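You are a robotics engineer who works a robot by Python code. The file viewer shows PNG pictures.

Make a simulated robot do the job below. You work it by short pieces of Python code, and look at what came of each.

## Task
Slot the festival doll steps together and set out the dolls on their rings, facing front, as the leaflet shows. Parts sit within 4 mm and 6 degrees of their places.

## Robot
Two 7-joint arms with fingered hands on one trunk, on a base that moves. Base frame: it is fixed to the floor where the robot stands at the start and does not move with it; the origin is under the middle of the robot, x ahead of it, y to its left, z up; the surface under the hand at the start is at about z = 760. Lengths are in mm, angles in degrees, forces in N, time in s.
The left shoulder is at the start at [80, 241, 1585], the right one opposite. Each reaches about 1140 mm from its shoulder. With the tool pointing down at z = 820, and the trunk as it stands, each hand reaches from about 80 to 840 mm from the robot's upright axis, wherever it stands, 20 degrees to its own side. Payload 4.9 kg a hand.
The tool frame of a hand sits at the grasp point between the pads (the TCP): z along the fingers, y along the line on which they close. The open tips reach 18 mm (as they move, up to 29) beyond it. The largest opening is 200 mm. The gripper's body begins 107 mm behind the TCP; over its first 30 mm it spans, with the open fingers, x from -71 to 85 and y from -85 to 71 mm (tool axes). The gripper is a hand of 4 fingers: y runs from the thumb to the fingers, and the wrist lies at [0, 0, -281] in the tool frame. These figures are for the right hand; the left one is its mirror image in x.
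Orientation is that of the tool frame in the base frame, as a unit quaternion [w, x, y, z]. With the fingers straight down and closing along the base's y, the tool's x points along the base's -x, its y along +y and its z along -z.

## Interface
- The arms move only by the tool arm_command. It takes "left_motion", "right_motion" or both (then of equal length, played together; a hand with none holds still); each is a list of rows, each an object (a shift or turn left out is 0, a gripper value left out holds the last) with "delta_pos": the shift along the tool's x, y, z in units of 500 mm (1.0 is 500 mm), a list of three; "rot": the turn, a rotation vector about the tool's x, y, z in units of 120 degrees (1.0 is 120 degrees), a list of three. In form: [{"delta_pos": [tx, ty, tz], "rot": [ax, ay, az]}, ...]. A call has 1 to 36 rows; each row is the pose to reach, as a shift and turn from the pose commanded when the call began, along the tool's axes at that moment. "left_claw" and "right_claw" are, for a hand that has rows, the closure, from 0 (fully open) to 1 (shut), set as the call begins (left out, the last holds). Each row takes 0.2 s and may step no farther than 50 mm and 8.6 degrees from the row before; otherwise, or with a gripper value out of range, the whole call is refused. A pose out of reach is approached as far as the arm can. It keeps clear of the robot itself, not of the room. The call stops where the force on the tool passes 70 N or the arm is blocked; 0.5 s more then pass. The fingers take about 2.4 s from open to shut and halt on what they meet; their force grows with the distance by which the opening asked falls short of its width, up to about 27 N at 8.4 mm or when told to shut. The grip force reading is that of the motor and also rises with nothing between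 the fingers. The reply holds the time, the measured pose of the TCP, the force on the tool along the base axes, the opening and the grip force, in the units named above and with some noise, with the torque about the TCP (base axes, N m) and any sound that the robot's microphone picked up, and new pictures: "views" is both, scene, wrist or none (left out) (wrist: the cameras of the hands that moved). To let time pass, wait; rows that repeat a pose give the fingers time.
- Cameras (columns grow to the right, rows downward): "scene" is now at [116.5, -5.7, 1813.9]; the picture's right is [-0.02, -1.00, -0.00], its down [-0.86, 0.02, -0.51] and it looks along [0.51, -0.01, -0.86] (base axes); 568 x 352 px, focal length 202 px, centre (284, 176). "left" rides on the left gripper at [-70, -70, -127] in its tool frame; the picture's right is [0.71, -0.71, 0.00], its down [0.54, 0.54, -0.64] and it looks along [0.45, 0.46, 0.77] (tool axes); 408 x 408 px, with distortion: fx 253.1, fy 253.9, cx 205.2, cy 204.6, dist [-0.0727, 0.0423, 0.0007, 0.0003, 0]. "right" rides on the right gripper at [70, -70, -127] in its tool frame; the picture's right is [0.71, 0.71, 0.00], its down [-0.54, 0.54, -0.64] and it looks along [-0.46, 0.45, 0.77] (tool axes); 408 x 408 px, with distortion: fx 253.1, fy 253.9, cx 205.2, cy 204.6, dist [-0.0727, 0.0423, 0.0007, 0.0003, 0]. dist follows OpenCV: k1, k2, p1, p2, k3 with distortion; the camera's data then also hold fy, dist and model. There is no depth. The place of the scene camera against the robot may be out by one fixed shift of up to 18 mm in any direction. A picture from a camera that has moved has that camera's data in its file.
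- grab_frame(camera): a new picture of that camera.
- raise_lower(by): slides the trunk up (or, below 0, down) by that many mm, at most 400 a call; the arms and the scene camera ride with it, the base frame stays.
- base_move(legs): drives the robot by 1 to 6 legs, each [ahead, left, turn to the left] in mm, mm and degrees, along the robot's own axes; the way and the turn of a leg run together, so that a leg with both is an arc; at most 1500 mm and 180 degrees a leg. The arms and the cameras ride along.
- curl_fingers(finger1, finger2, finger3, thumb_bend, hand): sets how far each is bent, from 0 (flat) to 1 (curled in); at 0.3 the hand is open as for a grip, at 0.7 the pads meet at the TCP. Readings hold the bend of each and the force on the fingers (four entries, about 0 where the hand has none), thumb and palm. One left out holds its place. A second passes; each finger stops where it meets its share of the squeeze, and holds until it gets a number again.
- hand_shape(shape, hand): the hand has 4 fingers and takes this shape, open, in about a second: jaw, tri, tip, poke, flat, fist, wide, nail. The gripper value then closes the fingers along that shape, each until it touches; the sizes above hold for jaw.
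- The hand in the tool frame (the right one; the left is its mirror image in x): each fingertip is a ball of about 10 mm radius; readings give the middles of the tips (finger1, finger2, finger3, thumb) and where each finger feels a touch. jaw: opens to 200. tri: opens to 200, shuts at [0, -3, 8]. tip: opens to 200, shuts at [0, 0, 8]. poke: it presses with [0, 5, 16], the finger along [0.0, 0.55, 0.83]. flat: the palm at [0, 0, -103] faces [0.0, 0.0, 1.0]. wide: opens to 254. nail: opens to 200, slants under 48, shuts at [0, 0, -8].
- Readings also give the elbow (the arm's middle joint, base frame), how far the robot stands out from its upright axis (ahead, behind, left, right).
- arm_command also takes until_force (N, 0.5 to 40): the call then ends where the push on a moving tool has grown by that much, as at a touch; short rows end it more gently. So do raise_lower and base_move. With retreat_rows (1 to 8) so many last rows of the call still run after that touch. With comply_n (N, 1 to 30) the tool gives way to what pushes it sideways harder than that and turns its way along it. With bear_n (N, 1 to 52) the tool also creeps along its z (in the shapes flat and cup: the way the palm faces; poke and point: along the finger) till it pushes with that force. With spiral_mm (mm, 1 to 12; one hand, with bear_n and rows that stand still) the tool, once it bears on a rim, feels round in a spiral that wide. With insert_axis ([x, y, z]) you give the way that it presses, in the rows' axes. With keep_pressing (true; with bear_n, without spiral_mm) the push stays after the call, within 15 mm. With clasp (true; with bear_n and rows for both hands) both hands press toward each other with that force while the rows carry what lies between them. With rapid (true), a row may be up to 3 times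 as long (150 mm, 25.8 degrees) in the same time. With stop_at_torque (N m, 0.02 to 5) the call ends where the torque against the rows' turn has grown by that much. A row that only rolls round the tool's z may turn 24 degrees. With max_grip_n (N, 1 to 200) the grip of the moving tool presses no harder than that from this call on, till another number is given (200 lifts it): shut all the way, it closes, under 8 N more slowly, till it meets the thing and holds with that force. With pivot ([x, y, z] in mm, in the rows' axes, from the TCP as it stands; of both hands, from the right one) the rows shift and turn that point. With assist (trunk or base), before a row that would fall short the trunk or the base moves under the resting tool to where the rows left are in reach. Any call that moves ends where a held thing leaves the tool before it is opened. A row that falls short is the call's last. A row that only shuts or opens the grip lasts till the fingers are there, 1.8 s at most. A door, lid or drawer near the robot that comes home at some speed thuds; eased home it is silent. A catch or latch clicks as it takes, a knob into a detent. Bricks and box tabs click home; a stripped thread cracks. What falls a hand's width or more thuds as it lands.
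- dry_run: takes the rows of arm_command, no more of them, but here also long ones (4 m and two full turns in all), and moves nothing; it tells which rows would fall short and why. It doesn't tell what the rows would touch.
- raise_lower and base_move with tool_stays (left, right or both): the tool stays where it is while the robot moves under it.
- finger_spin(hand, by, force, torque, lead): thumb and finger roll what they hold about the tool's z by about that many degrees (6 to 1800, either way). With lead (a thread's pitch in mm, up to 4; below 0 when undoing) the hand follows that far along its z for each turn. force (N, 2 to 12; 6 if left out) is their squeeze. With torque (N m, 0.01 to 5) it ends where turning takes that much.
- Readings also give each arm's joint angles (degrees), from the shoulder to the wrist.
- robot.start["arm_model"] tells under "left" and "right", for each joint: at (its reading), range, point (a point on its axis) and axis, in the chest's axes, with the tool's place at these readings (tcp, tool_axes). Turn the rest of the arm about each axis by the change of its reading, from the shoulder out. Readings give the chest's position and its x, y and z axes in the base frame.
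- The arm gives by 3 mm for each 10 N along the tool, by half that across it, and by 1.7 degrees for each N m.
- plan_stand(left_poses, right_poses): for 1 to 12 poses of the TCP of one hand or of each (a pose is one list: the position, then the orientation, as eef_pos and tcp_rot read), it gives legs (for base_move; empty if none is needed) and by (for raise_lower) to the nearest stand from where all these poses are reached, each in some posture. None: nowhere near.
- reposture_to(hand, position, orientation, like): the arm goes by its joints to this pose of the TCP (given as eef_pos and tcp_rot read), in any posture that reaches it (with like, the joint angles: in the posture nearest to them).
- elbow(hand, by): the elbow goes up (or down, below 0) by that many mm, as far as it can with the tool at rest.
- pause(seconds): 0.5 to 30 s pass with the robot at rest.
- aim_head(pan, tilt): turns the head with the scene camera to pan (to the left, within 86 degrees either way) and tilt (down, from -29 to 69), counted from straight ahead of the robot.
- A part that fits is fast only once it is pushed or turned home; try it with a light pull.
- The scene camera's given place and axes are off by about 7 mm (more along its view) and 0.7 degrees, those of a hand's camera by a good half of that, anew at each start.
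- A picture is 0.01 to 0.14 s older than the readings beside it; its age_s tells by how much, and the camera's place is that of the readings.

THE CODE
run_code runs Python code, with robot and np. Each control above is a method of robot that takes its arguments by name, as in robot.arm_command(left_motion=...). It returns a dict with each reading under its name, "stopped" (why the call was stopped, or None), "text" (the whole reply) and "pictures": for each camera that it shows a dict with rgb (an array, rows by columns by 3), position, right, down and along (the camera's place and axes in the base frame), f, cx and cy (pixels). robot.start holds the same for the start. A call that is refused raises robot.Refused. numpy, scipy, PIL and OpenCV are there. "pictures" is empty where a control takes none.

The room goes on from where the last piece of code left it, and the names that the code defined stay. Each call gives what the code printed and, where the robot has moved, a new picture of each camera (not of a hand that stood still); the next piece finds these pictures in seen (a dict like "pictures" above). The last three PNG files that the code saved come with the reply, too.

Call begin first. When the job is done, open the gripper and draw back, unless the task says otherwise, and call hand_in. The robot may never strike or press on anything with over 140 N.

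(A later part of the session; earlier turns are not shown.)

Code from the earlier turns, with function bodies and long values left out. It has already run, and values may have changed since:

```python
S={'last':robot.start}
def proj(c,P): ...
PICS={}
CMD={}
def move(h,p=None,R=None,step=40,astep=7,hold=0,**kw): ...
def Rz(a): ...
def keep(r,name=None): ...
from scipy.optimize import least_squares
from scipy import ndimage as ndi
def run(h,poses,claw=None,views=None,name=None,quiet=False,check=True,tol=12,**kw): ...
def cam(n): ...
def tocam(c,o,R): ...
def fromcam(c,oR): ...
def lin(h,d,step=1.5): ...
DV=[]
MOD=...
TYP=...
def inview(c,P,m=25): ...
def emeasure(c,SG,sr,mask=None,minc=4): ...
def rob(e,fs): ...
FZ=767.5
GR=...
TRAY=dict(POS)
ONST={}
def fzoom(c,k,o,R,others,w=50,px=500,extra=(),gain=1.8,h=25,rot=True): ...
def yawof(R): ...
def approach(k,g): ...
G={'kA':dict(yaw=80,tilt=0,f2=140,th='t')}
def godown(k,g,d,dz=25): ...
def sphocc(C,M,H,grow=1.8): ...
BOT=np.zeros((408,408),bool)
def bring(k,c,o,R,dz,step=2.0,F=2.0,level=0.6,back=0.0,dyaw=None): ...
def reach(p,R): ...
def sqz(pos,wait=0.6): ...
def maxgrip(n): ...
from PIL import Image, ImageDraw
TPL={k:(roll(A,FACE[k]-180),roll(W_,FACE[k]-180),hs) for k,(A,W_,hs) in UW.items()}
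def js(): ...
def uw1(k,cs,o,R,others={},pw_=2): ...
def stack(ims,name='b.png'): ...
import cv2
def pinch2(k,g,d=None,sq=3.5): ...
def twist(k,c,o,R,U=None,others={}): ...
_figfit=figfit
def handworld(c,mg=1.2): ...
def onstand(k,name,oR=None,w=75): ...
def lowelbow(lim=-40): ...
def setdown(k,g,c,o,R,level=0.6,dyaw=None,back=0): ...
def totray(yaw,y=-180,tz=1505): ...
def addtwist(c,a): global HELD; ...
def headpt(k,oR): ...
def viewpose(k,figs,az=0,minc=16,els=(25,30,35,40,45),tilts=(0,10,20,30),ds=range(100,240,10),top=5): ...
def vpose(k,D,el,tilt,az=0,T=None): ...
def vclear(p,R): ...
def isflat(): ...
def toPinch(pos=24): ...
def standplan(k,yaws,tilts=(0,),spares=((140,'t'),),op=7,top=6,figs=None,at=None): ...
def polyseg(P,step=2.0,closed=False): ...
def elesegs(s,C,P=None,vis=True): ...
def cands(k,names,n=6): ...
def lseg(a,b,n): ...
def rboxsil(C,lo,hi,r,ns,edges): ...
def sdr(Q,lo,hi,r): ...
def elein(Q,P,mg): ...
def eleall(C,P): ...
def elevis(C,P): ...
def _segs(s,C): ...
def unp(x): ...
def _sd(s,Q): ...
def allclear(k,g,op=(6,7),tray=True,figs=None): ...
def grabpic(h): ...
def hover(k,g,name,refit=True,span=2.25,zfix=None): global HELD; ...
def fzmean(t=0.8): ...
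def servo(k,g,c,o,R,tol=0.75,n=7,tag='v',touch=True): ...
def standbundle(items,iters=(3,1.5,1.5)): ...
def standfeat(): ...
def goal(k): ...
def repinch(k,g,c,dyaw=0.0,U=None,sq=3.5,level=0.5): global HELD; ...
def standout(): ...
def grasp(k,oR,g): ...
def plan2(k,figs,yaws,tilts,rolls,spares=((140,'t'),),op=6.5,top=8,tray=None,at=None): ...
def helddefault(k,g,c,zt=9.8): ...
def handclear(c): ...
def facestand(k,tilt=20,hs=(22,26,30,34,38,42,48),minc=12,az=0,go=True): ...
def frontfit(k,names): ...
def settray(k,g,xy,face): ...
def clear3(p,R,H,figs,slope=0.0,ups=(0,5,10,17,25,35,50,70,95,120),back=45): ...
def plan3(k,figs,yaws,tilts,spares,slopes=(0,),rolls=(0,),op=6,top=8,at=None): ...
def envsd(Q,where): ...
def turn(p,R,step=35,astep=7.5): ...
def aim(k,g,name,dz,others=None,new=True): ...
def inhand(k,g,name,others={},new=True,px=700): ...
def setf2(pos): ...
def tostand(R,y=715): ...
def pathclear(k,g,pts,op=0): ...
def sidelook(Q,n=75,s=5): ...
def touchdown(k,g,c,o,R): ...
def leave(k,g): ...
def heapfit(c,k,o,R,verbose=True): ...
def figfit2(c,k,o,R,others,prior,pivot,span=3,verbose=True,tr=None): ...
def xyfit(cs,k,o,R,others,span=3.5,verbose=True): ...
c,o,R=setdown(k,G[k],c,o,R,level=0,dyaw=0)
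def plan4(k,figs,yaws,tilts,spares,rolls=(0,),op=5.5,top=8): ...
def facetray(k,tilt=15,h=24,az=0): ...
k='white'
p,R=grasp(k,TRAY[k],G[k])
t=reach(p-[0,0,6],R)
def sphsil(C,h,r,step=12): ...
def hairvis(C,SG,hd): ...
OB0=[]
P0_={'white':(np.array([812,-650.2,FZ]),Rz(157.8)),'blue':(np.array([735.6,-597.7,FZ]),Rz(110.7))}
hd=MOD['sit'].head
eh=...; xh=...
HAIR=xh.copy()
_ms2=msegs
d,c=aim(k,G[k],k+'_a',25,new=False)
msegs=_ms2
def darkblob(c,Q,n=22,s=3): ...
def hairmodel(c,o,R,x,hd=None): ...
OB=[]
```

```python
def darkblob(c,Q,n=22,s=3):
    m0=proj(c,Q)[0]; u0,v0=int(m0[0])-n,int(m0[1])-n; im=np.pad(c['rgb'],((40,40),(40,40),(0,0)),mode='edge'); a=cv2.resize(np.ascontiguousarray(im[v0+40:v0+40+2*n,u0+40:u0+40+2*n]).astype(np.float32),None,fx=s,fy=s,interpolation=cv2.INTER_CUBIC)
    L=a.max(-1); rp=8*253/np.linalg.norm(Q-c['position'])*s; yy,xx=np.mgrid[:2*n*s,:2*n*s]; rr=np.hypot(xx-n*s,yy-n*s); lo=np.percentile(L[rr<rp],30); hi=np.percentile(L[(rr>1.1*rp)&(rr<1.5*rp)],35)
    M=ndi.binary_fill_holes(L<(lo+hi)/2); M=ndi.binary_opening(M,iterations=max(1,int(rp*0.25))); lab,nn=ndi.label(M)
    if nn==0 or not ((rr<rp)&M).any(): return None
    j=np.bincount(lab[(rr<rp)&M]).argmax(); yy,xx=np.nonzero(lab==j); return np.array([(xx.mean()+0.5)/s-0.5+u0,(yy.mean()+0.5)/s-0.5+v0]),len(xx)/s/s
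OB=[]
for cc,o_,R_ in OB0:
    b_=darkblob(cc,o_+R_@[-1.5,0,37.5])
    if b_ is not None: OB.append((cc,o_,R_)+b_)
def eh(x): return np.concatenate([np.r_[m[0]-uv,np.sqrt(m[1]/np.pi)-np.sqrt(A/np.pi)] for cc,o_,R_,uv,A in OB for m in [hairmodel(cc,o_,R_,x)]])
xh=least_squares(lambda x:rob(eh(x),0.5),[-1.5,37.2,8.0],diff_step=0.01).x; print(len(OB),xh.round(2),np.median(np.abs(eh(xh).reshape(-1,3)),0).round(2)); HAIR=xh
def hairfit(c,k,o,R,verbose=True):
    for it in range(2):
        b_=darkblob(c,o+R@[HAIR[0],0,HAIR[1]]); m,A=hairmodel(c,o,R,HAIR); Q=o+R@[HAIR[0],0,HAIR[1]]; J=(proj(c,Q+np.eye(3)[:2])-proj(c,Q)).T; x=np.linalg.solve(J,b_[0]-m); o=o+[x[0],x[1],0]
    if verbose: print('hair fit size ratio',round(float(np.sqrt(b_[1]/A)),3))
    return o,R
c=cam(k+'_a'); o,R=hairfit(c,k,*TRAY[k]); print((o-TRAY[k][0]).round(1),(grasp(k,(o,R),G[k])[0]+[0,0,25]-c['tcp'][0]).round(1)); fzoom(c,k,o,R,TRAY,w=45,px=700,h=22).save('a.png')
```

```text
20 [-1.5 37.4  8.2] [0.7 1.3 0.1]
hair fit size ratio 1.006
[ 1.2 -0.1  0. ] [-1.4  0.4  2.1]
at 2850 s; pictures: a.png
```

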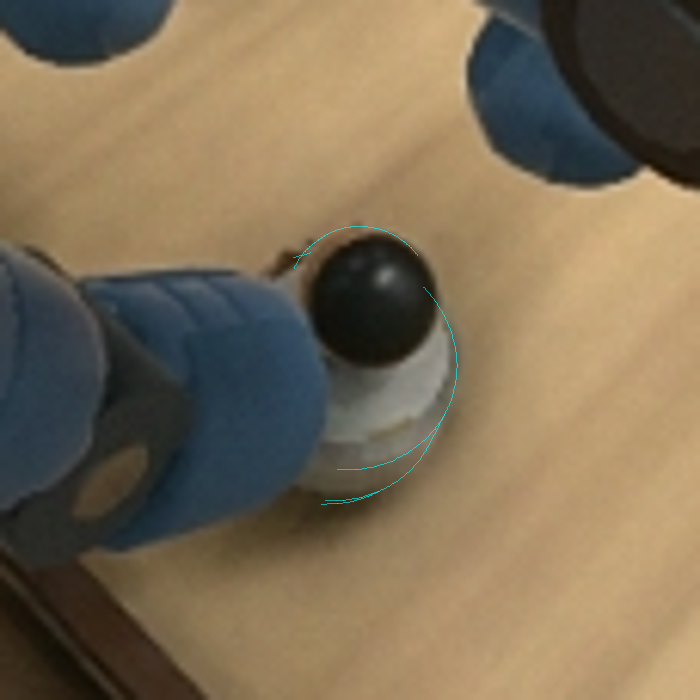

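```python
from scipy.optimize import minimize
rs=minimize(lambda x:np.sqrt(0.25+eh(x)**2).sum(),[-1.5,37.4,8.2],method='Nelder-Mead',options=dict(xatol=0.03,fatol=0.05,initial_simplex=np.array([[-1.5,37.4,8.2],[-2.5,37.4,8.2],[-1.5,38.4,8.2],[-1.5,37.4,8.7]]))); print(rs.x.round(2)); E=eh(rs.x).reshape(-1,3)
for (cc,o_,R_,uv,A),e_ in zip(OB,E):
    C=R_.T@(cc['position']-o_)-[0,0,35]; print(round(np.degrees(np.arctan2(C[1],C[0]))),round(np.degrees(np.arcsin(C[2]/np.linalg.norm(C)))),round(np.linalg.norm(C)),e_.round(1))
```

```text
[-0.1 35.6  8.8]
-128 55 237 [5.6 1.  6.4]
148 71 206 [ 0.3  0.2 -0. ]
45 55 239 [ 0.3 -0.7 -0.4]
68 70 208 [-0.3 -0.3 -0.3]
-20 50 257 [ 0.2 -0.3 -0.6]
-46 58 229 [ 0.1 -0.5 -0.3]
-115 51 252 [-0.1 -0.1  0.1]
-89 59 228 [-0.1  0.1 -0.1]
136 88 155 [ 3.4  4.9 -0.6]
127 88 129 [ 4.3  1.3 -0.7]
-105 59 228 [0.2 0.7 0.9]
-154 51 251 [-0.1  1.   0.3]
135 59 229 [0.4 0.3 0.2]
174 61 223 [2.2 2.2 3.6]
50 75 202 [-0.1 -0.4 -0.2]
18 69 210 [-0.3 -0.  -0.5]
-49 71 206 [ 0.9  0.7 -0.2]
-85 57 235 [-2.3  0.4  1.5]
-147 58 183 [2.4 2.7 1. ]
-146 53 161 [3.1 1.3 0.9]
at 2850 s; pictures: none, as the robot has not moved
```

```python
OBall=OB; OB=[b for b,e_ in zip(OBall,E) if np.abs(e_).max()<1.05 and abs(e_[2])<0.65]
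best=min((np.sqrt(0.1+eh([a,b,r_])**2).sum(),a,b,r_) for a in (-0.6,-1.0,-1.4,-1.8) for b in (36.2,36.6,37.0,37.4) for r_ in (8.0,8.3,8.6)); print(best); HAIR=np.array(best[1:]); print(eh(HAIR).reshape(-1,3).round(1).tolist())
c=cam(k+'_a'); o,R=hairfit(c,k,*TRAY[k]); print((o-TRAY[k][0]).round(1),(grasp(k,(o,R),G[k])[0]+[0,0,25]-c['tcp'][0]).round(1))
o2,R2=_figfit([c],k,o,R,{},prior=(1,1,0.05,.01,.01,.01),srs=(1.25,1.0)); fzoom(c,k,o,R,TRAY,w=45,px=700,h=22,extra=list(o+sphsil(R.T@(c['position']-o),np.array([HAIR[0],0,HAIR[1]]),HAIR[2])@R.T)).save('a.png')
```

```text
(np.float64(18.185280059499835), -0.6, 36.2, 8.6)
[[0.2, 0.8, 0.3], [0.5, 0.3, -0.1], [0.1, 0.3, 0.1], [-0.1, 0.3, -0.2], [-0.5, 0.1, 0.1], [-0.0, 0.8, 0.1], [0.1, 1.0, 0.2], [0.1, 1.6, 0.2], [0.5, 1.1, 0.3], [-0.1, 0.2, 0.5], [-0.1, 0.2, 0.0], [0.2, 0.4, 0.5]]
hair fit size ratio 0.979
[1.6 0.1 0. ] [-1.1  0.6  2.1]
white fit [-0.22, -0.2, -0.0, 0.0, 0.0, 0.0] n [15] med 0.46
at 2850 s; pictures: a.png
```

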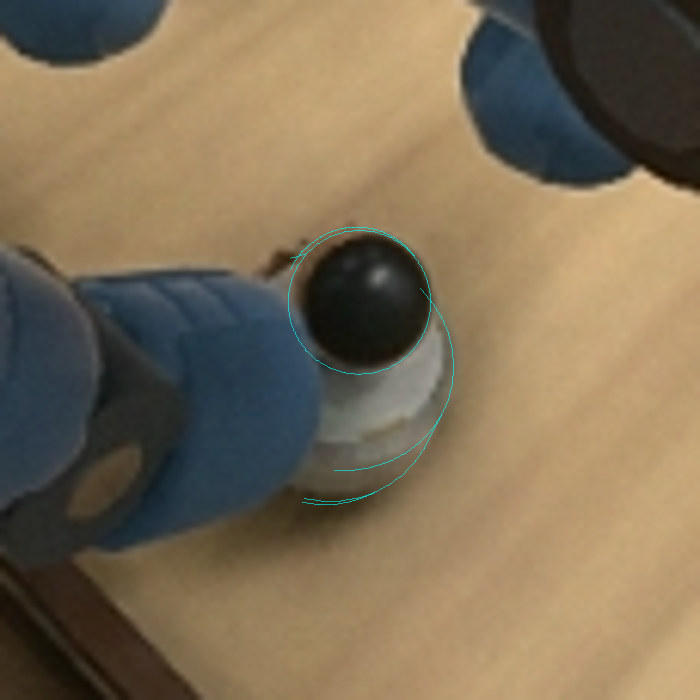

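```python
HAIR=np.array([-1.1,36.9,8.3]); _xyf2=xyfit; _ff3=figfit2
def behind(c,o,R): C=R.T@(c['position']-o); return C[0]<-0.3*np.hypot(C[0],C[1])
def xyfit(cs,k,o,R,others,span=3.5,verbose=True):
    if TYP[k]=='sit' and len(cs)==1 and behind(cs[0],o,R):
        o,R=hairfit(cs[0],k,o,R,verbose); return _figfit(cs,k,o,R,others,prior=(0.3,0.3,0.05,.01,.01,.01),srs=(1.25,1.0),verbose=verbose)
    return _xyf2(cs,k,o,R,others,span,verbose)
def figfit2(c,k,o,R,others,prior,pivot,span=3,verbose=True,tr=None):
    if TYP[k]=='sit' and behind(c,o,R):
        o,R=hairfit(c,k,o,R,verbose); return _figfit([c],k,o,R,others,prior=(0.2,0.2,0.03,0.7,0.7,.01),pivot=pivot,srs=(1.25,1.0),verbose=verbose)
    return _ff3(c,k,o,R,others,prior,pivot,span,verbose,tr)
d,c=aim(k,G[k],k+'_a',25); REF={}; REF[k+'25']=uw1(k,[c],*S['aimed'])
d,c=godown(k,G[k],d)
if np.abs(d).max()>0.9: run('right',lin('right',d*0.75,1.0),quiet=True); d,c=aim(k,G[k],k+'_b',0)
U1=REF[k]=uw1(k,[c],*S['aimed'])
def uwfull(A,s=3,gain=2.2):
    im=Image.fromarray(np.clip(A*gain,0,255).astype(np.uint8)).resize((A.shape[1]*s,A.shape[0]*s),Image.BICUBIC); return im
stack([uwfull(TPL[k][0]),uwfull(U1[0])])
```

```text
hair fit size ratio 1.007
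white fit [-0.0, -0.03, -0.0, 0.0, 0.0, 0.0] n [16] med 0.42
off [-1.3  0.3  2.1] turn [-0.36, 0.03, 0.18] moved [ 1.4 -0.1 -0. ]
hair fit size ratio 1.064
white fit [-0.05, 0.0, 0.0, 0.0, -0.0, 0.0] n [15] med 0.28
off [-0.8 -2.  -1.1] turn [-0.36, 0.03, 0.18] moved [ 0.9 -1.3  0. ]
hair fit size ratio 0.997
white fit [-0.0, 0.03, 0.0, -0.0, -0.0, -0.0] n [18] med 0.42
off [ 0.5 -0.4  0.3] turn [-0.36, 0.03, 0.18] moved [ 0.3 -1.   0. ]
at 2857 s; pictures: scene, right, a.png, b.png
```

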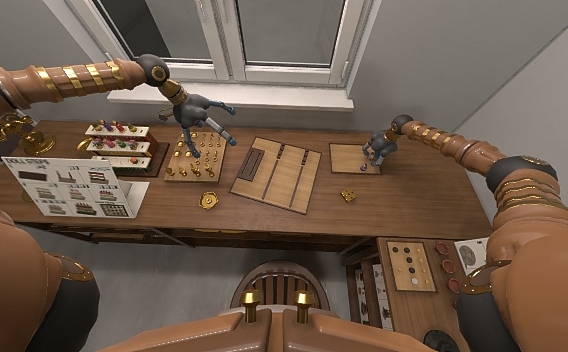

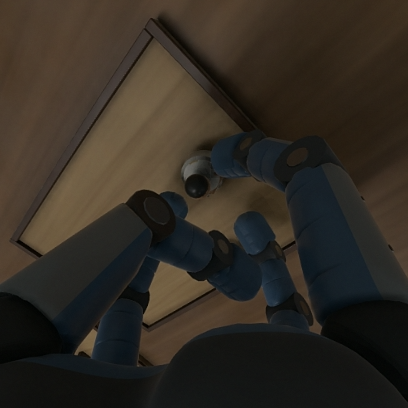

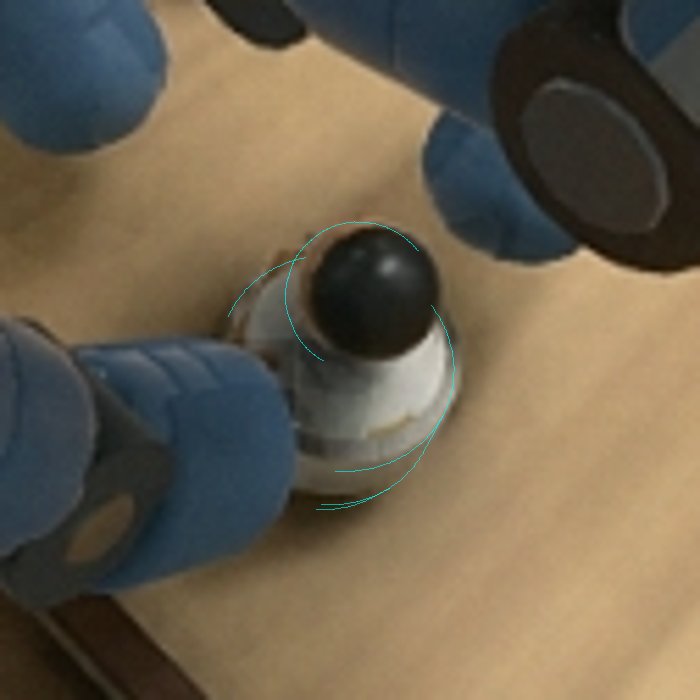

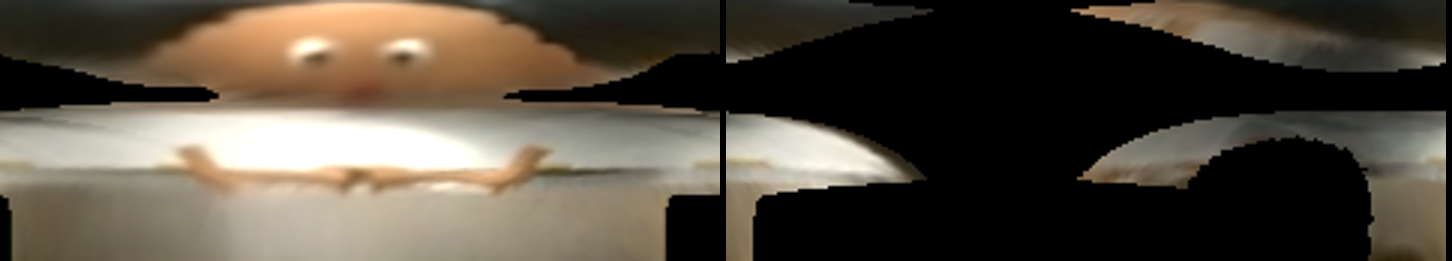

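```python
cpre=c; maxgrip(5); f=pinch2(k,G[k],None,3.5); assert f>1.3; maxgrip(7)
run('right',lin('right',[0,0,12],1.0),quiet=True); keep(robot.pause(seconds=0.5)); HELD=inhand(k,G[k],k+'_d',others=TRAY)
def crop(nm,cx=200,cy=178,n=36,s=9,gain=2.6): return Image.fromarray(np.clip(PICS[nm]['rgb'][cy-n:cy+n,cx-n:cx+n]*gain,0,255).astype(np.uint8)).resize((2*n*s,2*n*s),Image.BICUBIC).rotate(180)
stack([crop(k+'_b'),crop(k+'_d')])
```

```text
pos 19.3 0.0 0.0 [0.06, 0.0, 0.21] [20.4, -0.5, 7.3] [-20.6, -0.6, 9.4] None
pos 14.3 1.6 1.7 [-0.01, -0.01, 0.33] [17.5, -1.4, 8.6] [-15.9, -0.5, 8.8] [[8.5, 0.5, 9.7], None, [-8.5, -0.6, 8.6], None]
hair fit size ratio 1.039
white fit [-0.02, -0.0, 0.0, 0.02, 0.15, 0.0] n [11] med 0.28
grip point in tool [-1.4  0.1  9.3] axis [ 0.1 -0.4] base z 778.0 [2.6, 0.1, 2.8, 0.0, 0.0, 0.1] [[8.0, 0.7, 10.7], None, [-8.4, 1.0, 10.0], None] [-0.1, 0.01, 0.31]
at 2865 s; pictures: scene, right, a.png, b.png
```

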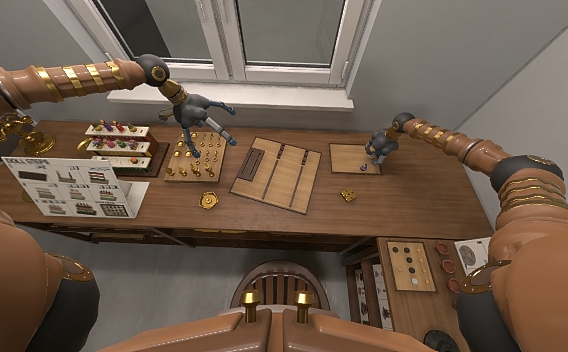

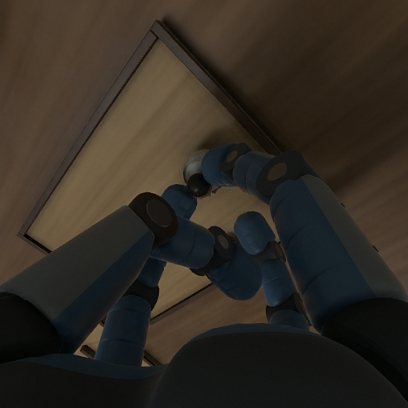

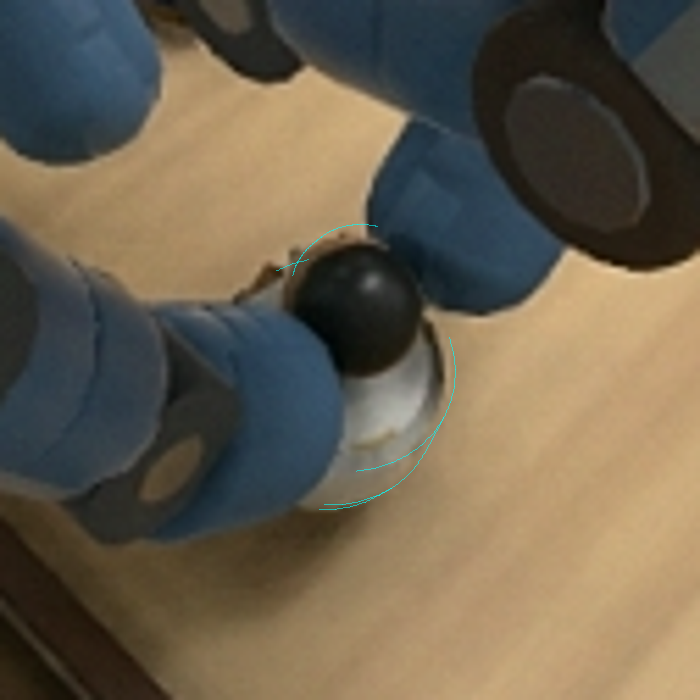

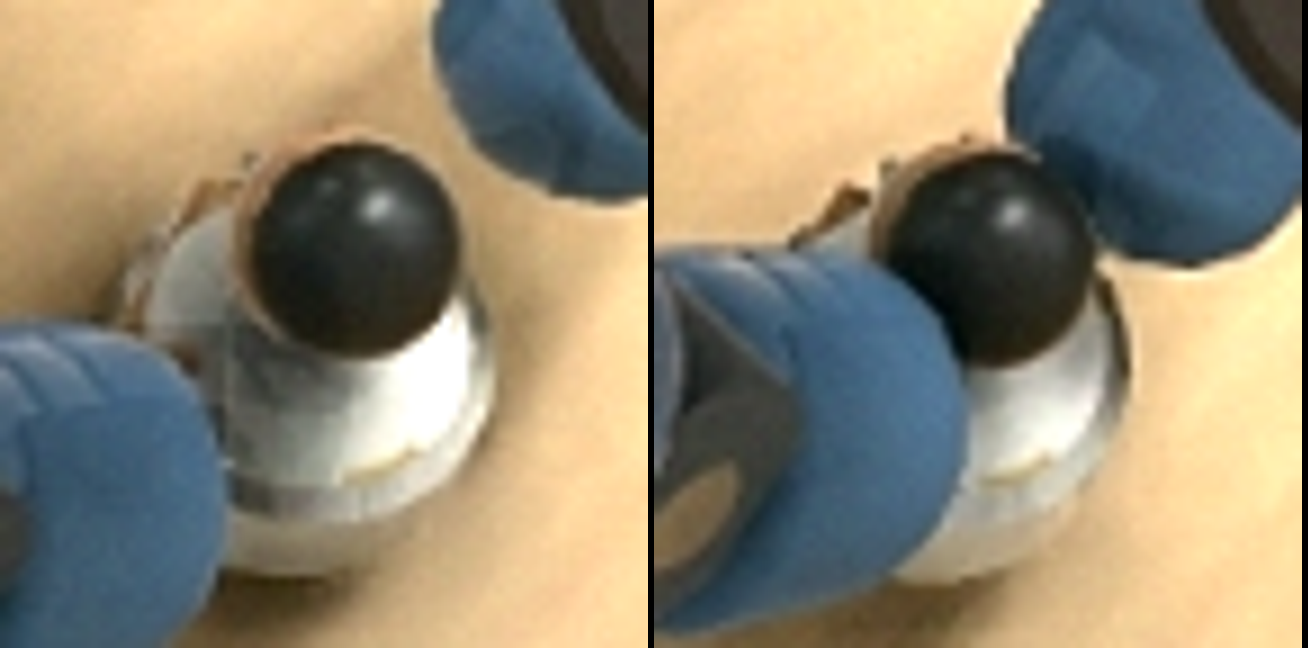

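```python
def fromcrop(x,y,cx=200,cy=178,n=36,s=9): return np.array([cx+n-x/s-0.5,cy+n-y/s-0.5])
def headat(c,uv,o,R,h=35.5):
    for it in range(3):
        Q=o+R@[0,0,h]; J=(proj(c,Q+np.eye(3)[:2])-proj(c,Q)).T; x=np.linalg.solve(J,uv-proj(c,Q)[0]); o=o+[x[0],x[1],0]
    return o
cb=cam(k+'_b'); oh,Rh=S['aimed']; ob=headat(cb,fromcrop(350,246),oh,Rh); print('manual-hair',(ob-oh).round(1),'in tool',(cb['tcp'][1].T@(ob+[0,0,35.5]-cb['tcp'][0])).round(1))
bl=darkblob(cb,ob+Rh@[-1,0,37]); print('blob',bl[0].round(1),'head',fromcrop(350,246).round(1),'model',hairmodel(cb,ob,Rh,HAIR)[0].round(1))
HOFF=bl[0]-fromcrop(350,246)
cd=cam(k+'_d'); o,R=fromcam(cd,tocam(cb,ob,Rh)); o=headat(cd,fromcrop(350-20,246+8),o,R); HELD=tocam(cd,o,R); print('in tool',(cd['tcp'][1].T@(o+R@[0,0,35.5]-cd['tcp'][0])).round(1))
stack([fzoom(cb,k,ob,Rh,{},w=35,px=650,h=22,gain=2.6),fzoom(cd,k,o,R,{},w=35,px=650,h=22,gain=2.6)])
```

```text
manual-hair [0.7 1.6 0. ] in tool [-1.3 -1.1  8.9]
blob [199.2 182. ] head [196.6 186.2] model [194.6 185.4]
in tool [ 0.6 -0.6  8.7]
at 2865 s; pictures: b.png
```

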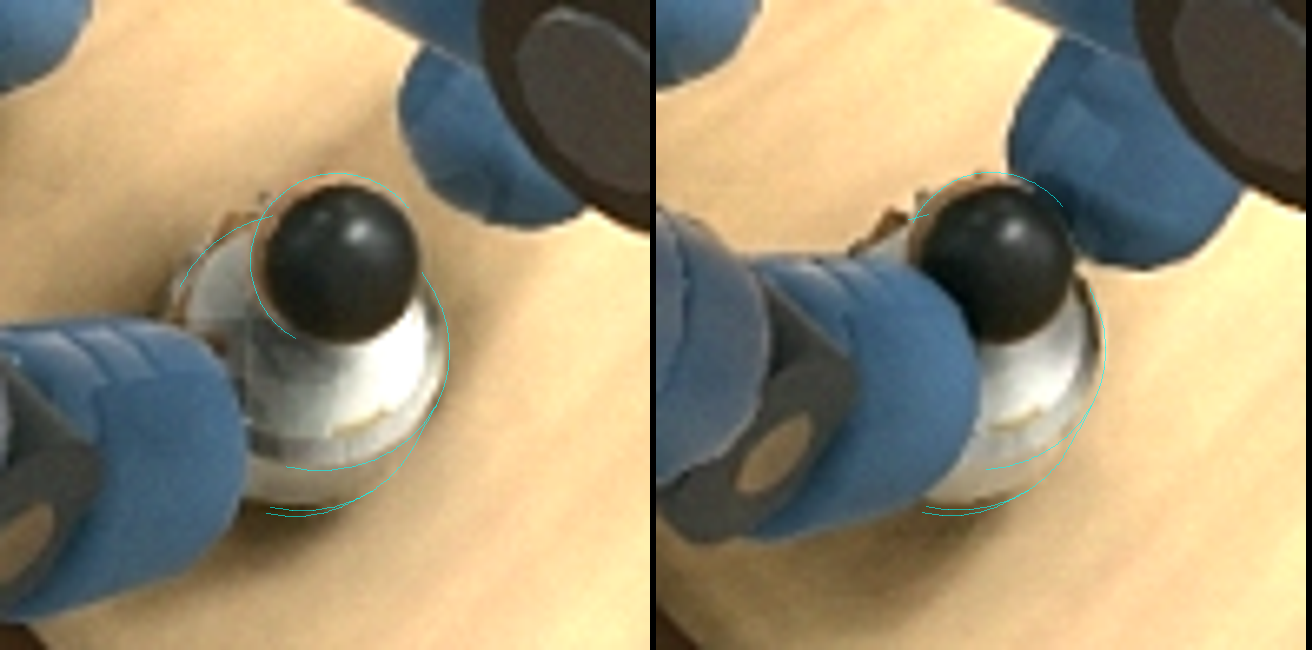

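```python
def hairfit(c,k,o,R,verbose=True):
    Q=o+R@[0,0,35.5]; m=proj(c,Q)[0]-[0.78,0.44]; rp=7.8*253/((Q-c['position'])@c['along']); L=np.log(ndi.gaussian_filter(c['rgb'].astype(np.float32).max(-1),0.5)+4); th_=np.radians(np.arange(0,360,8)); N=np.c_[np.cos(th_),np.sin(th_)]
    def sco(U):
        f=lambda r:ndi.map_coordinates(L,[U[:,None,1]+r*N[:,1],U[:,None,0]+r*N[:,0]],order=1); return np.clip(f(rp+0.9)-f(rp-0.9),-0.3,0.8).mean(1)
    for sp_,st_ in ((6,0.5),(0.6,0.1)):
        gx,gy=np.mgrid[-sp_:sp_+.01:st_,-sp_:sp_+.01:st_]; U=m+np.c_[gx.ravel(),gy.ravel()]; s_=sco(U); m=U[s_.argmax()]
    if verbose: print('disc',m.round(1),'score',s_.max().round(2))
    return headat(c,m+[0.78,0.44],o,R),R
print((hairfit(cb,k,ob,Rh)[0]-ob).round(1),(hairfit(cd,k,o,R)[0]-o).round(1))
del TRAY[k]; p,R=grasp(k,goal(k),G[k]); tostand(R,y=715)
move('right',[p[0]+15,p[1],1090],R,step=15,astep=5,quiet=True); js(); t=reach(p,R); print(t[:200]); assert 'every row' in t
D=pathclear(k,G[k],[(15,0,215),(15,0,95),(0,0,60),(0,0,5)]); assert min(D.values())>9
move('right',p+[15,0,95],R,step=10,until_force=3,quiet=True); move('right',p+[0,0,55],R,step=6,until_force=2.5,quiet=True)
c,o,R=hover(k,G[k],k+'_e'); handclear(c); fzoom(c,k,o,R,{},w=35,px=650,h=22,gain=2.0).save('b.png')
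```

```text
disc [195.8 185.6] score 0.74
disc [198.1 184.8] score 0.54
[ 0.  -0.1  0. ] [0. 0. 0.]
trunk [45.5, -169.3, 1504.4] None L [ 699.1  107.5 1075.2] R [ 769.9 -416.4 1020. ] [440.9, -712.3, 1415.4]
base [42.8, 710.1, -0.1] None L [ 706.4  983.2 1075.2] R [ 765.4  534.8 1091.5]
fingers w=54.2 bend=[0.67, 0.53, 0.67, 1.0] tips=[[15.7, 0.7, 8.9], [0.6, 51.7, 8.3], [-16.8, 1.2, 9.2], [0.1, 33.6, -48.8]] ff=[2.7, 0.0, 2.8, 0.0, 0.0, 0.0]
joints [44.6, 85.2, -103.0, 103.9, 73.0, -69.9, -135.0] elbow [466.7, 186.1, 1456.6] chest 1502.8
joints [31.1, 83.2, -102.1, 106.1, 69.2, -74.0, -119.4] elbow [524.2, 274.4, 1441.8] chest 1503.8
every row is in reach
right fingertips at the last pose, as now bent (base frame): [[711.0, 668.0, 867.0], [659.0, 667.0, 858.0], [701.0, 699.0, 867.0], [664.0, 669.0, 917.0]]
{'stand': 13, 'leaf': 28, 'pink': 24, 'green': 29, 'wbowl': 17}
base off [ 0.7 -0.4 53.3] turn [-0.18, -0.18, 0.28] [2.8, 2.7] [-0.4, -0.13, -0.25] [15.7, 0.7, 8.9] [-16.8, 1.2, 9.2]
{}
at 2893 s; pictures: scene, right, left, a.png, b.png
```

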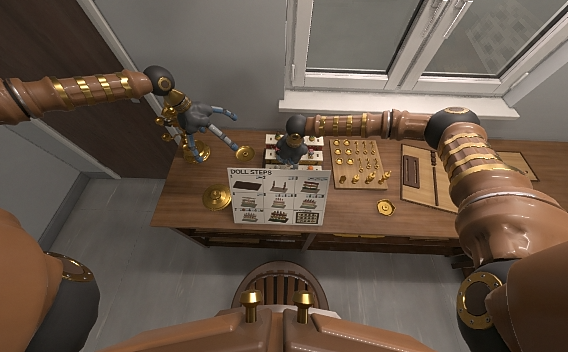

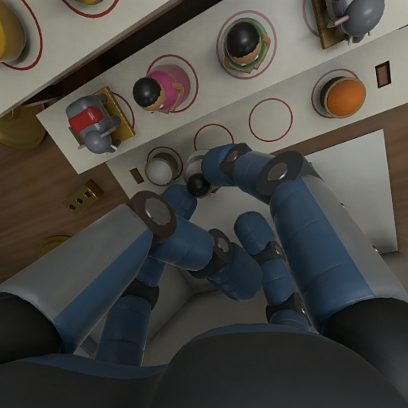

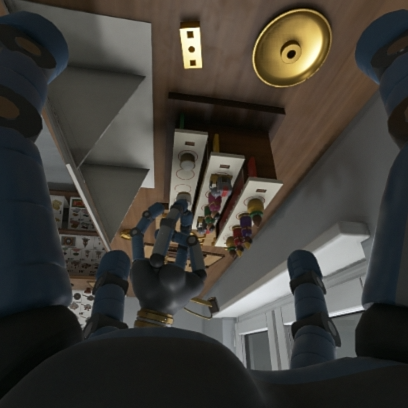

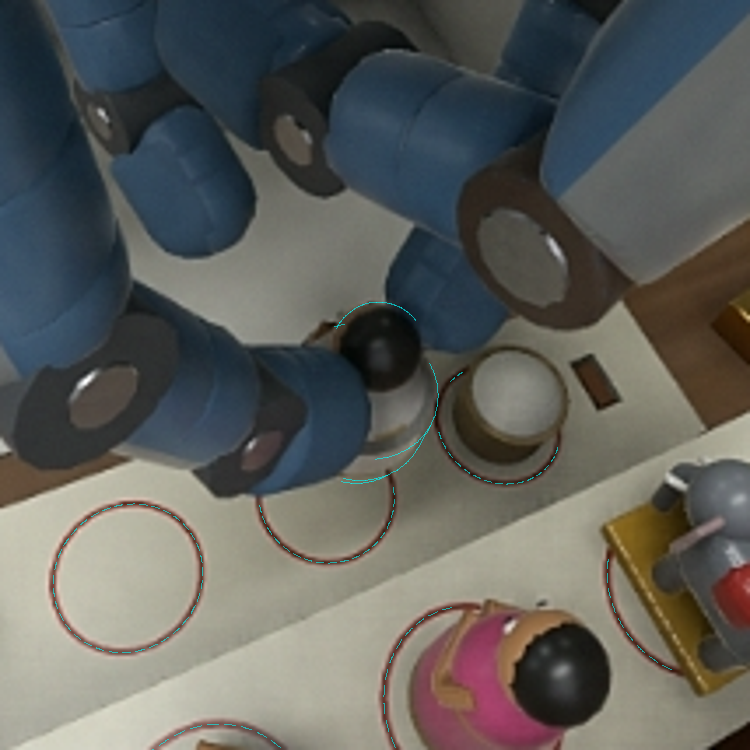

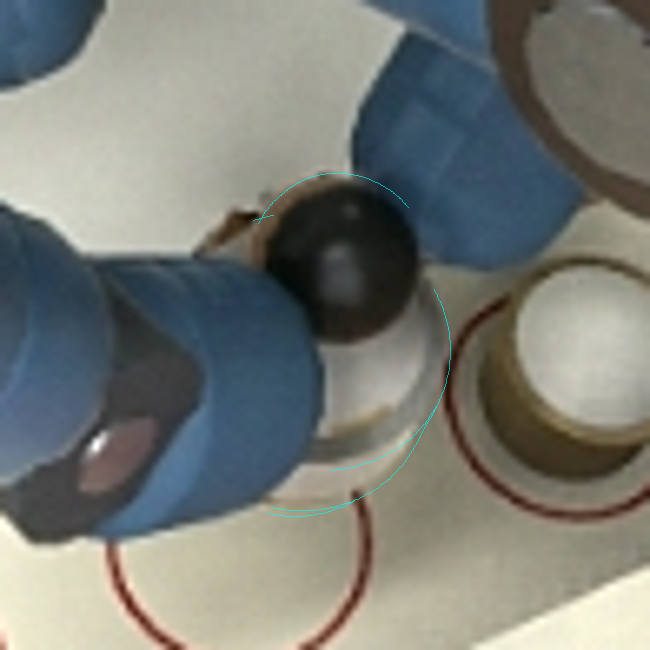

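```python
def letgo(k,g,oR,steps=(0.5,5.5),U=None):
    r=GR[TYP[k]][1]+9
    for s in steps: sqz(r+s,0.5)
    c=onstand(k,k+'_r1',oR)
    if k in TPL and TYP[k]!='sit': twist(k,c,*ONST[k],U)
    r=run('right',lin('right',[0,0,24],2.0),until_force=2.0,quiet=True); assert not r['stopped'],r['stopped']
    c=onstand(k,k+'_r3')
    run('right',lin('right',[0,0,20],5.0),quiet=True); return onstand(k,k+'_r2')
r=bring(k,c,o,R,15,back=1.0,level=0,dyaw=0); assert not r['stopped']; c,o,R=hover(k,G[k],k+'_f'); handclear(c)
c,o,R=setdown(k,G[k],c,o,R,level=0,dyaw=0); handclear(c)
e=o-goal(k)[0]
if np.hypot(*e[:2])<1.2 and e[2]<0.6:
    c=letgo(k,G[k],(o,R),steps=(0.5,4.5)); stack([crop(k+'_b'),crop(k+'_r1',gain=2.0)])
```

```text
base off [-1.7 -1.3 15.7] turn [-0.33, -0.1, 0.26] [2.7, 2.8] [0.58, -0.16, -0.3] [15.7, 0.7, 8.9] [-16.8, 1.2, 9.2]
{'stand': 18.0}
base off [-0.   0.7  2.6] turn [-0.51, 0.22, 0.26] [2.6, 2.6] [0.03, 0.43, -0.16] [15.7, 0.7, 8.9] [-16.8, 1.2, 9.2]
touch force 0.96 steps 3
   depth fix 0.1
base off [0.1 0.4 0. ] turn [-0.58, 0.72, 0.27] [2.7, 3.1] [-0.18, 0.14, 0.9] [15.7, 0.7, 8.9] [-16.8, 1.2, 9.2]
{'pink': 23.3, 'wbowl': 14.2, 'stand': 13.4}
pos 18.3 0.0 0.0 [-0.25, -0.46, -0.11] [19.3, 0.6, 7.8] [-19.3, -0.2, 9.1] None
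pos 22.3 0.0 0.0 [0.04, -0.04, -0.02] [22.9, 0.0, 7.9] [-22.4, 0.2, 8.4] None
disc [197.1 184.3] score 0.73
white fit [-0.24, -0.11, 0.0, 0.0, -0.0, -0.0] n [21] med 0.52
white stands off [1.2 0.6 0. ] turn [0.0, -0.0, 0.26]
disc [203.2 169.4] score 0.55
white fit [-0.2, 0.06, 0.0, -0.0, -0.0, 0.0] n [20] med 0.54
white stands off [1.1 0.8 0. ] turn [-0.0, -0.0, 0.26]
disc [206.3 160.2] score 0.42
white fit [-0.19, -0.04, 0.0, 0.0, -0.0, -0.0] n [19] med 0.57
white stands off [1.  0.7 0. ] turn [0.0, -0.0, 0.26]
at 2919 s; pictures: scene, right, a.png, b.png
```

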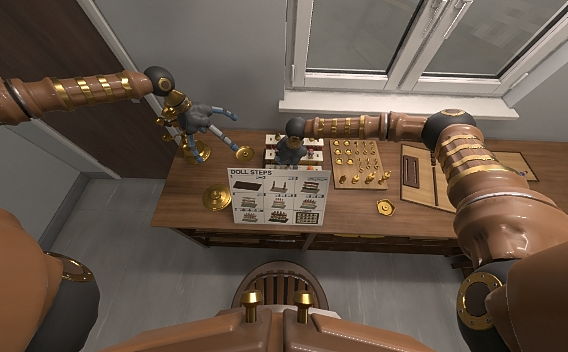

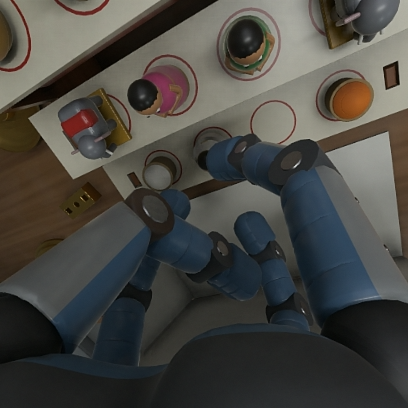

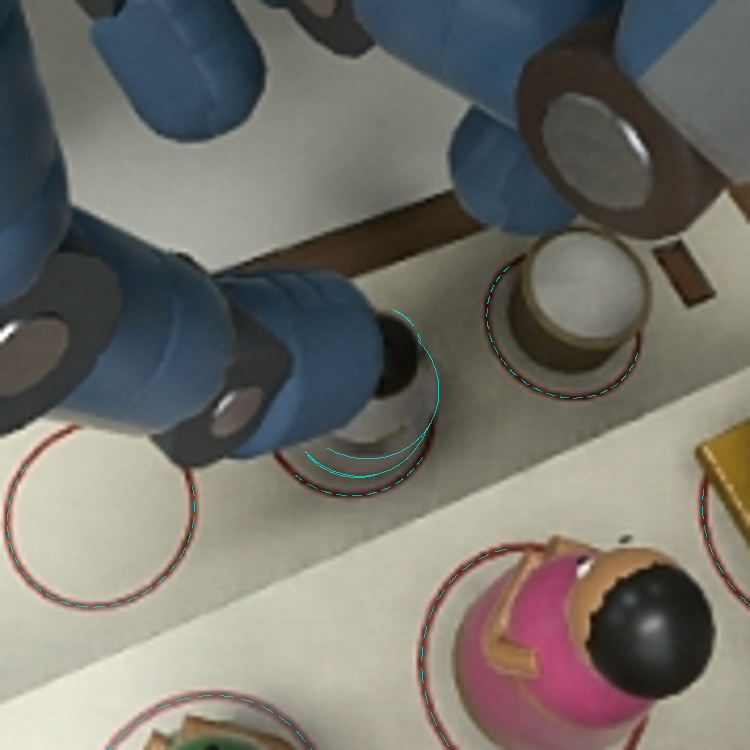

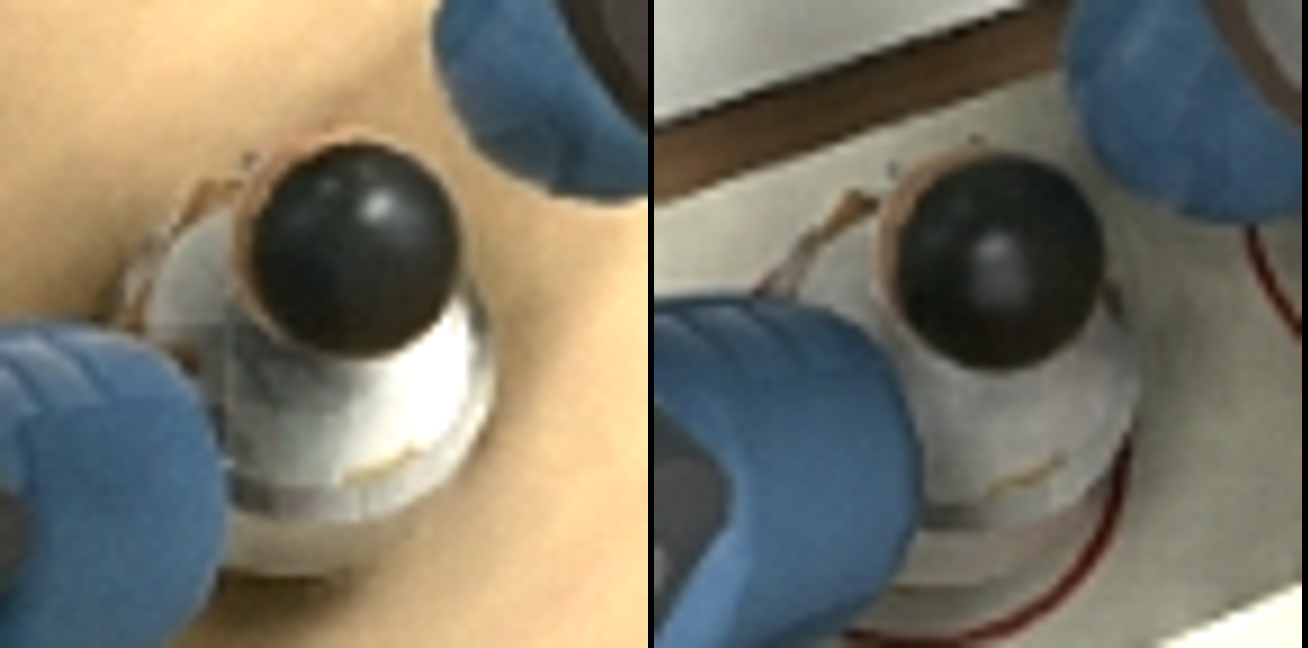

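```python
leave(k,G[k]); k='blue'
for x in plan4(k,list(ONST),range(-74,-58,2),(12,15),((52,'t'),),rolls=(-4,0,4),op=5,top=8): print(x)
```

```text
(8.9, [('white', 9), ('stand', 9), ('obowl', 10), ('eB', 17)], {'yaw': -68, 'tilt': 15, 'roll': 0, 'f2': 52, 'th': 't'})
(8.9, [('white', 9), ('stand', 9), ('obowl', 12), ('eB', 17)], {'yaw': -66, 'tilt': 15, 'roll': 4, 'f2': 52, 'th': 't'})
(8.6, [('obowl', 9), ('white', 9), ('stand', 9), ('eB', 16)], {'yaw': -70, 'tilt': 12, 'roll': -4, 'f2': 52, 'th': 't'})
(8.6, [('white', 9), ('stand', 9), ('obowl', 11), ('eB', 15)], {'yaw': -68, 'tilt': 12, 'roll': 0, 'f2': 52, 'th': 't'})
(8.6, [('white', 9), ('stand', 9), ('obowl', 13), ('eB', 16)], {'yaw': -66, 'tilt': 12, 'roll': 4, 'f2': 52, 'th': 't'})
(8.5, [('obowl', 8), ('white', 9), ('stand', 10), ('eB', 17)], {'yaw': -70, 'tilt': 15, 'roll': -4, 'f2': 52, 'th': 't'})
(8.4, [('stand', 8), ('obowl', 9), ('white', 10), ('eB', 15)], {'yaw': -68, 'tilt': 15, 'roll': -4, 'f2': 52, 'th': 't'})
(8.2, [('stand', 8), ('white', 10), ('obowl', 11), ('eB', 15)], {'yaw': -66, 'tilt': 15, 'roll': 0, 'f2': 52, 'th': 't'})
at 2925 s; pictures: scene, right
```

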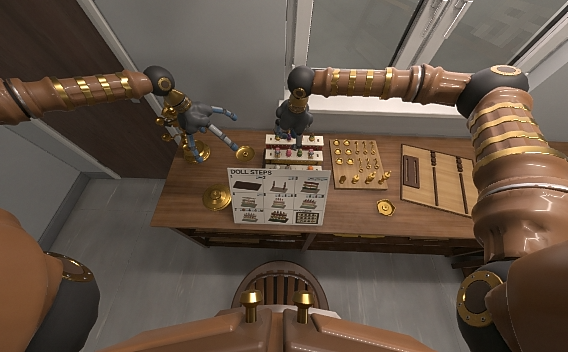

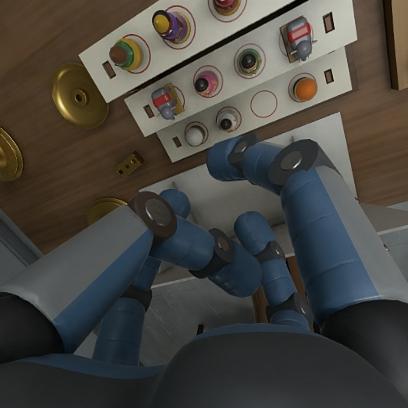

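```python
G[k]=dict(yaw=-68,tilt=12.5,f2=52,th='t'); allclear(k,G[k])
p,R=grasp(k,TRAY[k],G[k]); maxgrip(20); totray(yawof(R),y=-160,tz=1490); turn([p[0],p[1],950],R); js(); t=reach(p-[0,0,6],R); print(t[:200])
if 'every row is in reach' in t:
    d,c=approach(k,G[k]); js()
    if np.hypot(*d[:2])>2.5: run('right',lin('right',[d[0]*0.7,d[1]*0.7,0],1.0),quiet=True); d,c=aim(k,G[k],k+'_a',25)
```

```text
blue {'yaw': -68, 'tilt': 12.5, 'f2': 52, 'th': 't'} tray {'floor': 12, 'rim': 8, 'brass': 20, 'blue': 5} stand {'stand': 8, 'leaf': 27, 'gusset': 26, 'eB': 15, 'green': 24, 'obowl': 10, 'white': 8, 'blue': 6} yaws 43 -249
base [44.4, -141.0, 0.4] None L [ 705.7  140.3 1075. ] R [ 752.1 -302.6 1085.1]
trunk [54.9, -137.3, 1491.8] None L [ 706.   140.  1074.7] R [ 752.1 -302.5 1085.1] [489.1, -629.6, 1409.4]
joints [40.4, 79.6, -95.6, 96.7, 78.7, -85.4, -75.5] elbow [489.1, -629.6, 1409.4] chest 1491.8
joints [64.2, 76.6, -110.7, 94.8, 61.0, -69.9, -92.2] elbow [350.7, -746.9, 1370.9] chest 1488.3
every row is in reach
right fingertips at the last pose, as now bent (base frame): [[720.0, -612.0, 797.0], [701.0, -560.0, 786.0], [752.0, -582.0, 797.0], [704.0, -563.0, 844.0]]
fingers w=56.5 bend=[0.64, 0.53, 0.64, 0.99] tips=[[25.0, 0.4, 8.2], [0.6, 51.7, 8.3], [-24.9, 0.3, 7.8], [-0.1, 35.2, -48.6]] ff=[0.0, 0.0, 0.0, 0.0, 0.1, 0.1]
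fingers w=56.4 bend=[0.64, 0.53, 0.64, 1.0] tips=[[25.0, 0.4, 8.2], [0.6, 51.7, 8.3], [-24.9, 0.3, 7.8], [0.1, 34.1, -49.9]] ff=[0.0, 0.0, 0.0, 0.0, 0.1, 0.1]
disc [201.4 170. ] score 0.69
blue fit [-0.17, 0.12, 0.0, -0.0, -0.0, -0.0] n [30] med 0.18
off [1.  0.4 0.3] turn [-0.23, -0.16, 0.1] moved [ 2.9 -0.2  0. ]
joints [61.1, 68.0, -115.3, 83.2, 55.0, -62.2, -94.0] elbow [358.6, -714.6, 1308.1] chest 1490.7
at 2948 s; pictures: scene, right, left, a.png
```

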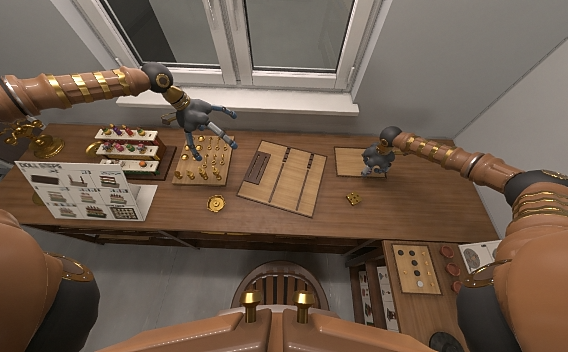

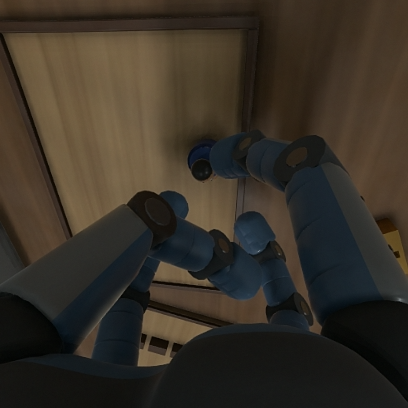

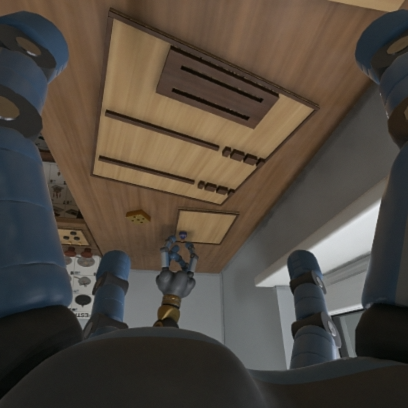

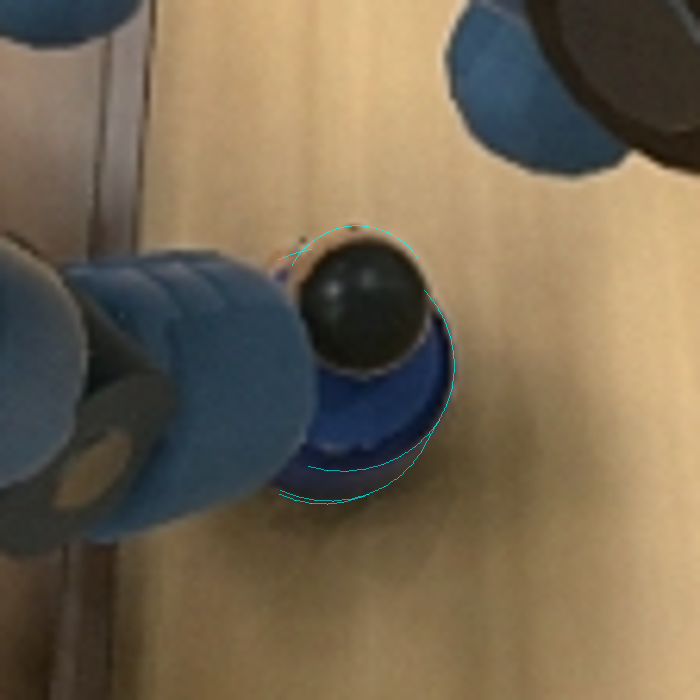

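```python
def yawof(R): return float((np.degrees(np.arctan2(R[1,1],R[0,1]))-90+230)%360-230)
print(yawof(grasp(k,goal(k),G[k])[1]),yawof(CMD['right'][1]))
d,c=godown(k,G[k],d)
if np.abs(d).max()>0.9: run('right',lin('right',d*0.75,1.0),quiet=True); d,c=aim(k,G[k],k+'_b',0)
assert np.abs(d).max()<2.0
maxgrip(5); f=pinch2(k,G[k],None,3.5); assert f>1.3; maxgrip(7)
run('right',lin('right',[0,0,12],1.0),quiet=True); keep(robot.pause(seconds=0.5)); HELD=inhand(k,G[k],k+'_d',others=TRAY); stack([crop(k+'_b'),crop(k+'_d')])
```

```text
111.30721455397168 42.69999999999999
disc [198.  184.3] score 0.68
blue fit [-0.15, 0.14, 0.0, -0.0, -0.0, -0.0] n [34] med 0.17
off [ 0.2 -0.3 -1.4] turn [-0.23, -0.16, 0.1] moved [1.4 0.1 0. ]
disc [197.8 185.7] score 0.67
blue fit [-0.09, 0.2, 0.0, -0.0, -0.0, 0.0] n [30] med 0.23
off [0.3 0.2 0.2] turn [-0.23, -0.16, 0.1] moved [0.7 1.  0. ]
pos 19.3 0.0 0.0 [0.19, 0.15, 0.14] [20.0, -0.5, 7.9] [-19.7, -0.1, 9.0] None
pos 14.3 2.2 2.2 [0.05, 0.25, 0.23] [16.9, 1.0, 9.0] [-16.6, 1.0, 8.7] [[7.7, 1.0, 9.9], None, [-8.1, 1.2, 9.1], None]
disc [198.5 186.6] score 0.61
blue fit [-0.01, 0.0, -0.0, 0.09, 0.1, -0.0] n [19] med 0.09
grip point in tool [-0.5  0.7  9.2] axis [ 0.3 -0.3] base z 777.1 [2.2, 0.0, 2.3, 0.1, 0.0, 0.0] [[7.7, 1.6, 9.3], None, [-8.0, 0.7, 8.9], None] [0.02, 0.03, 0.08]
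at 2962 s; pictures: scene, right, a.png, b.png
```

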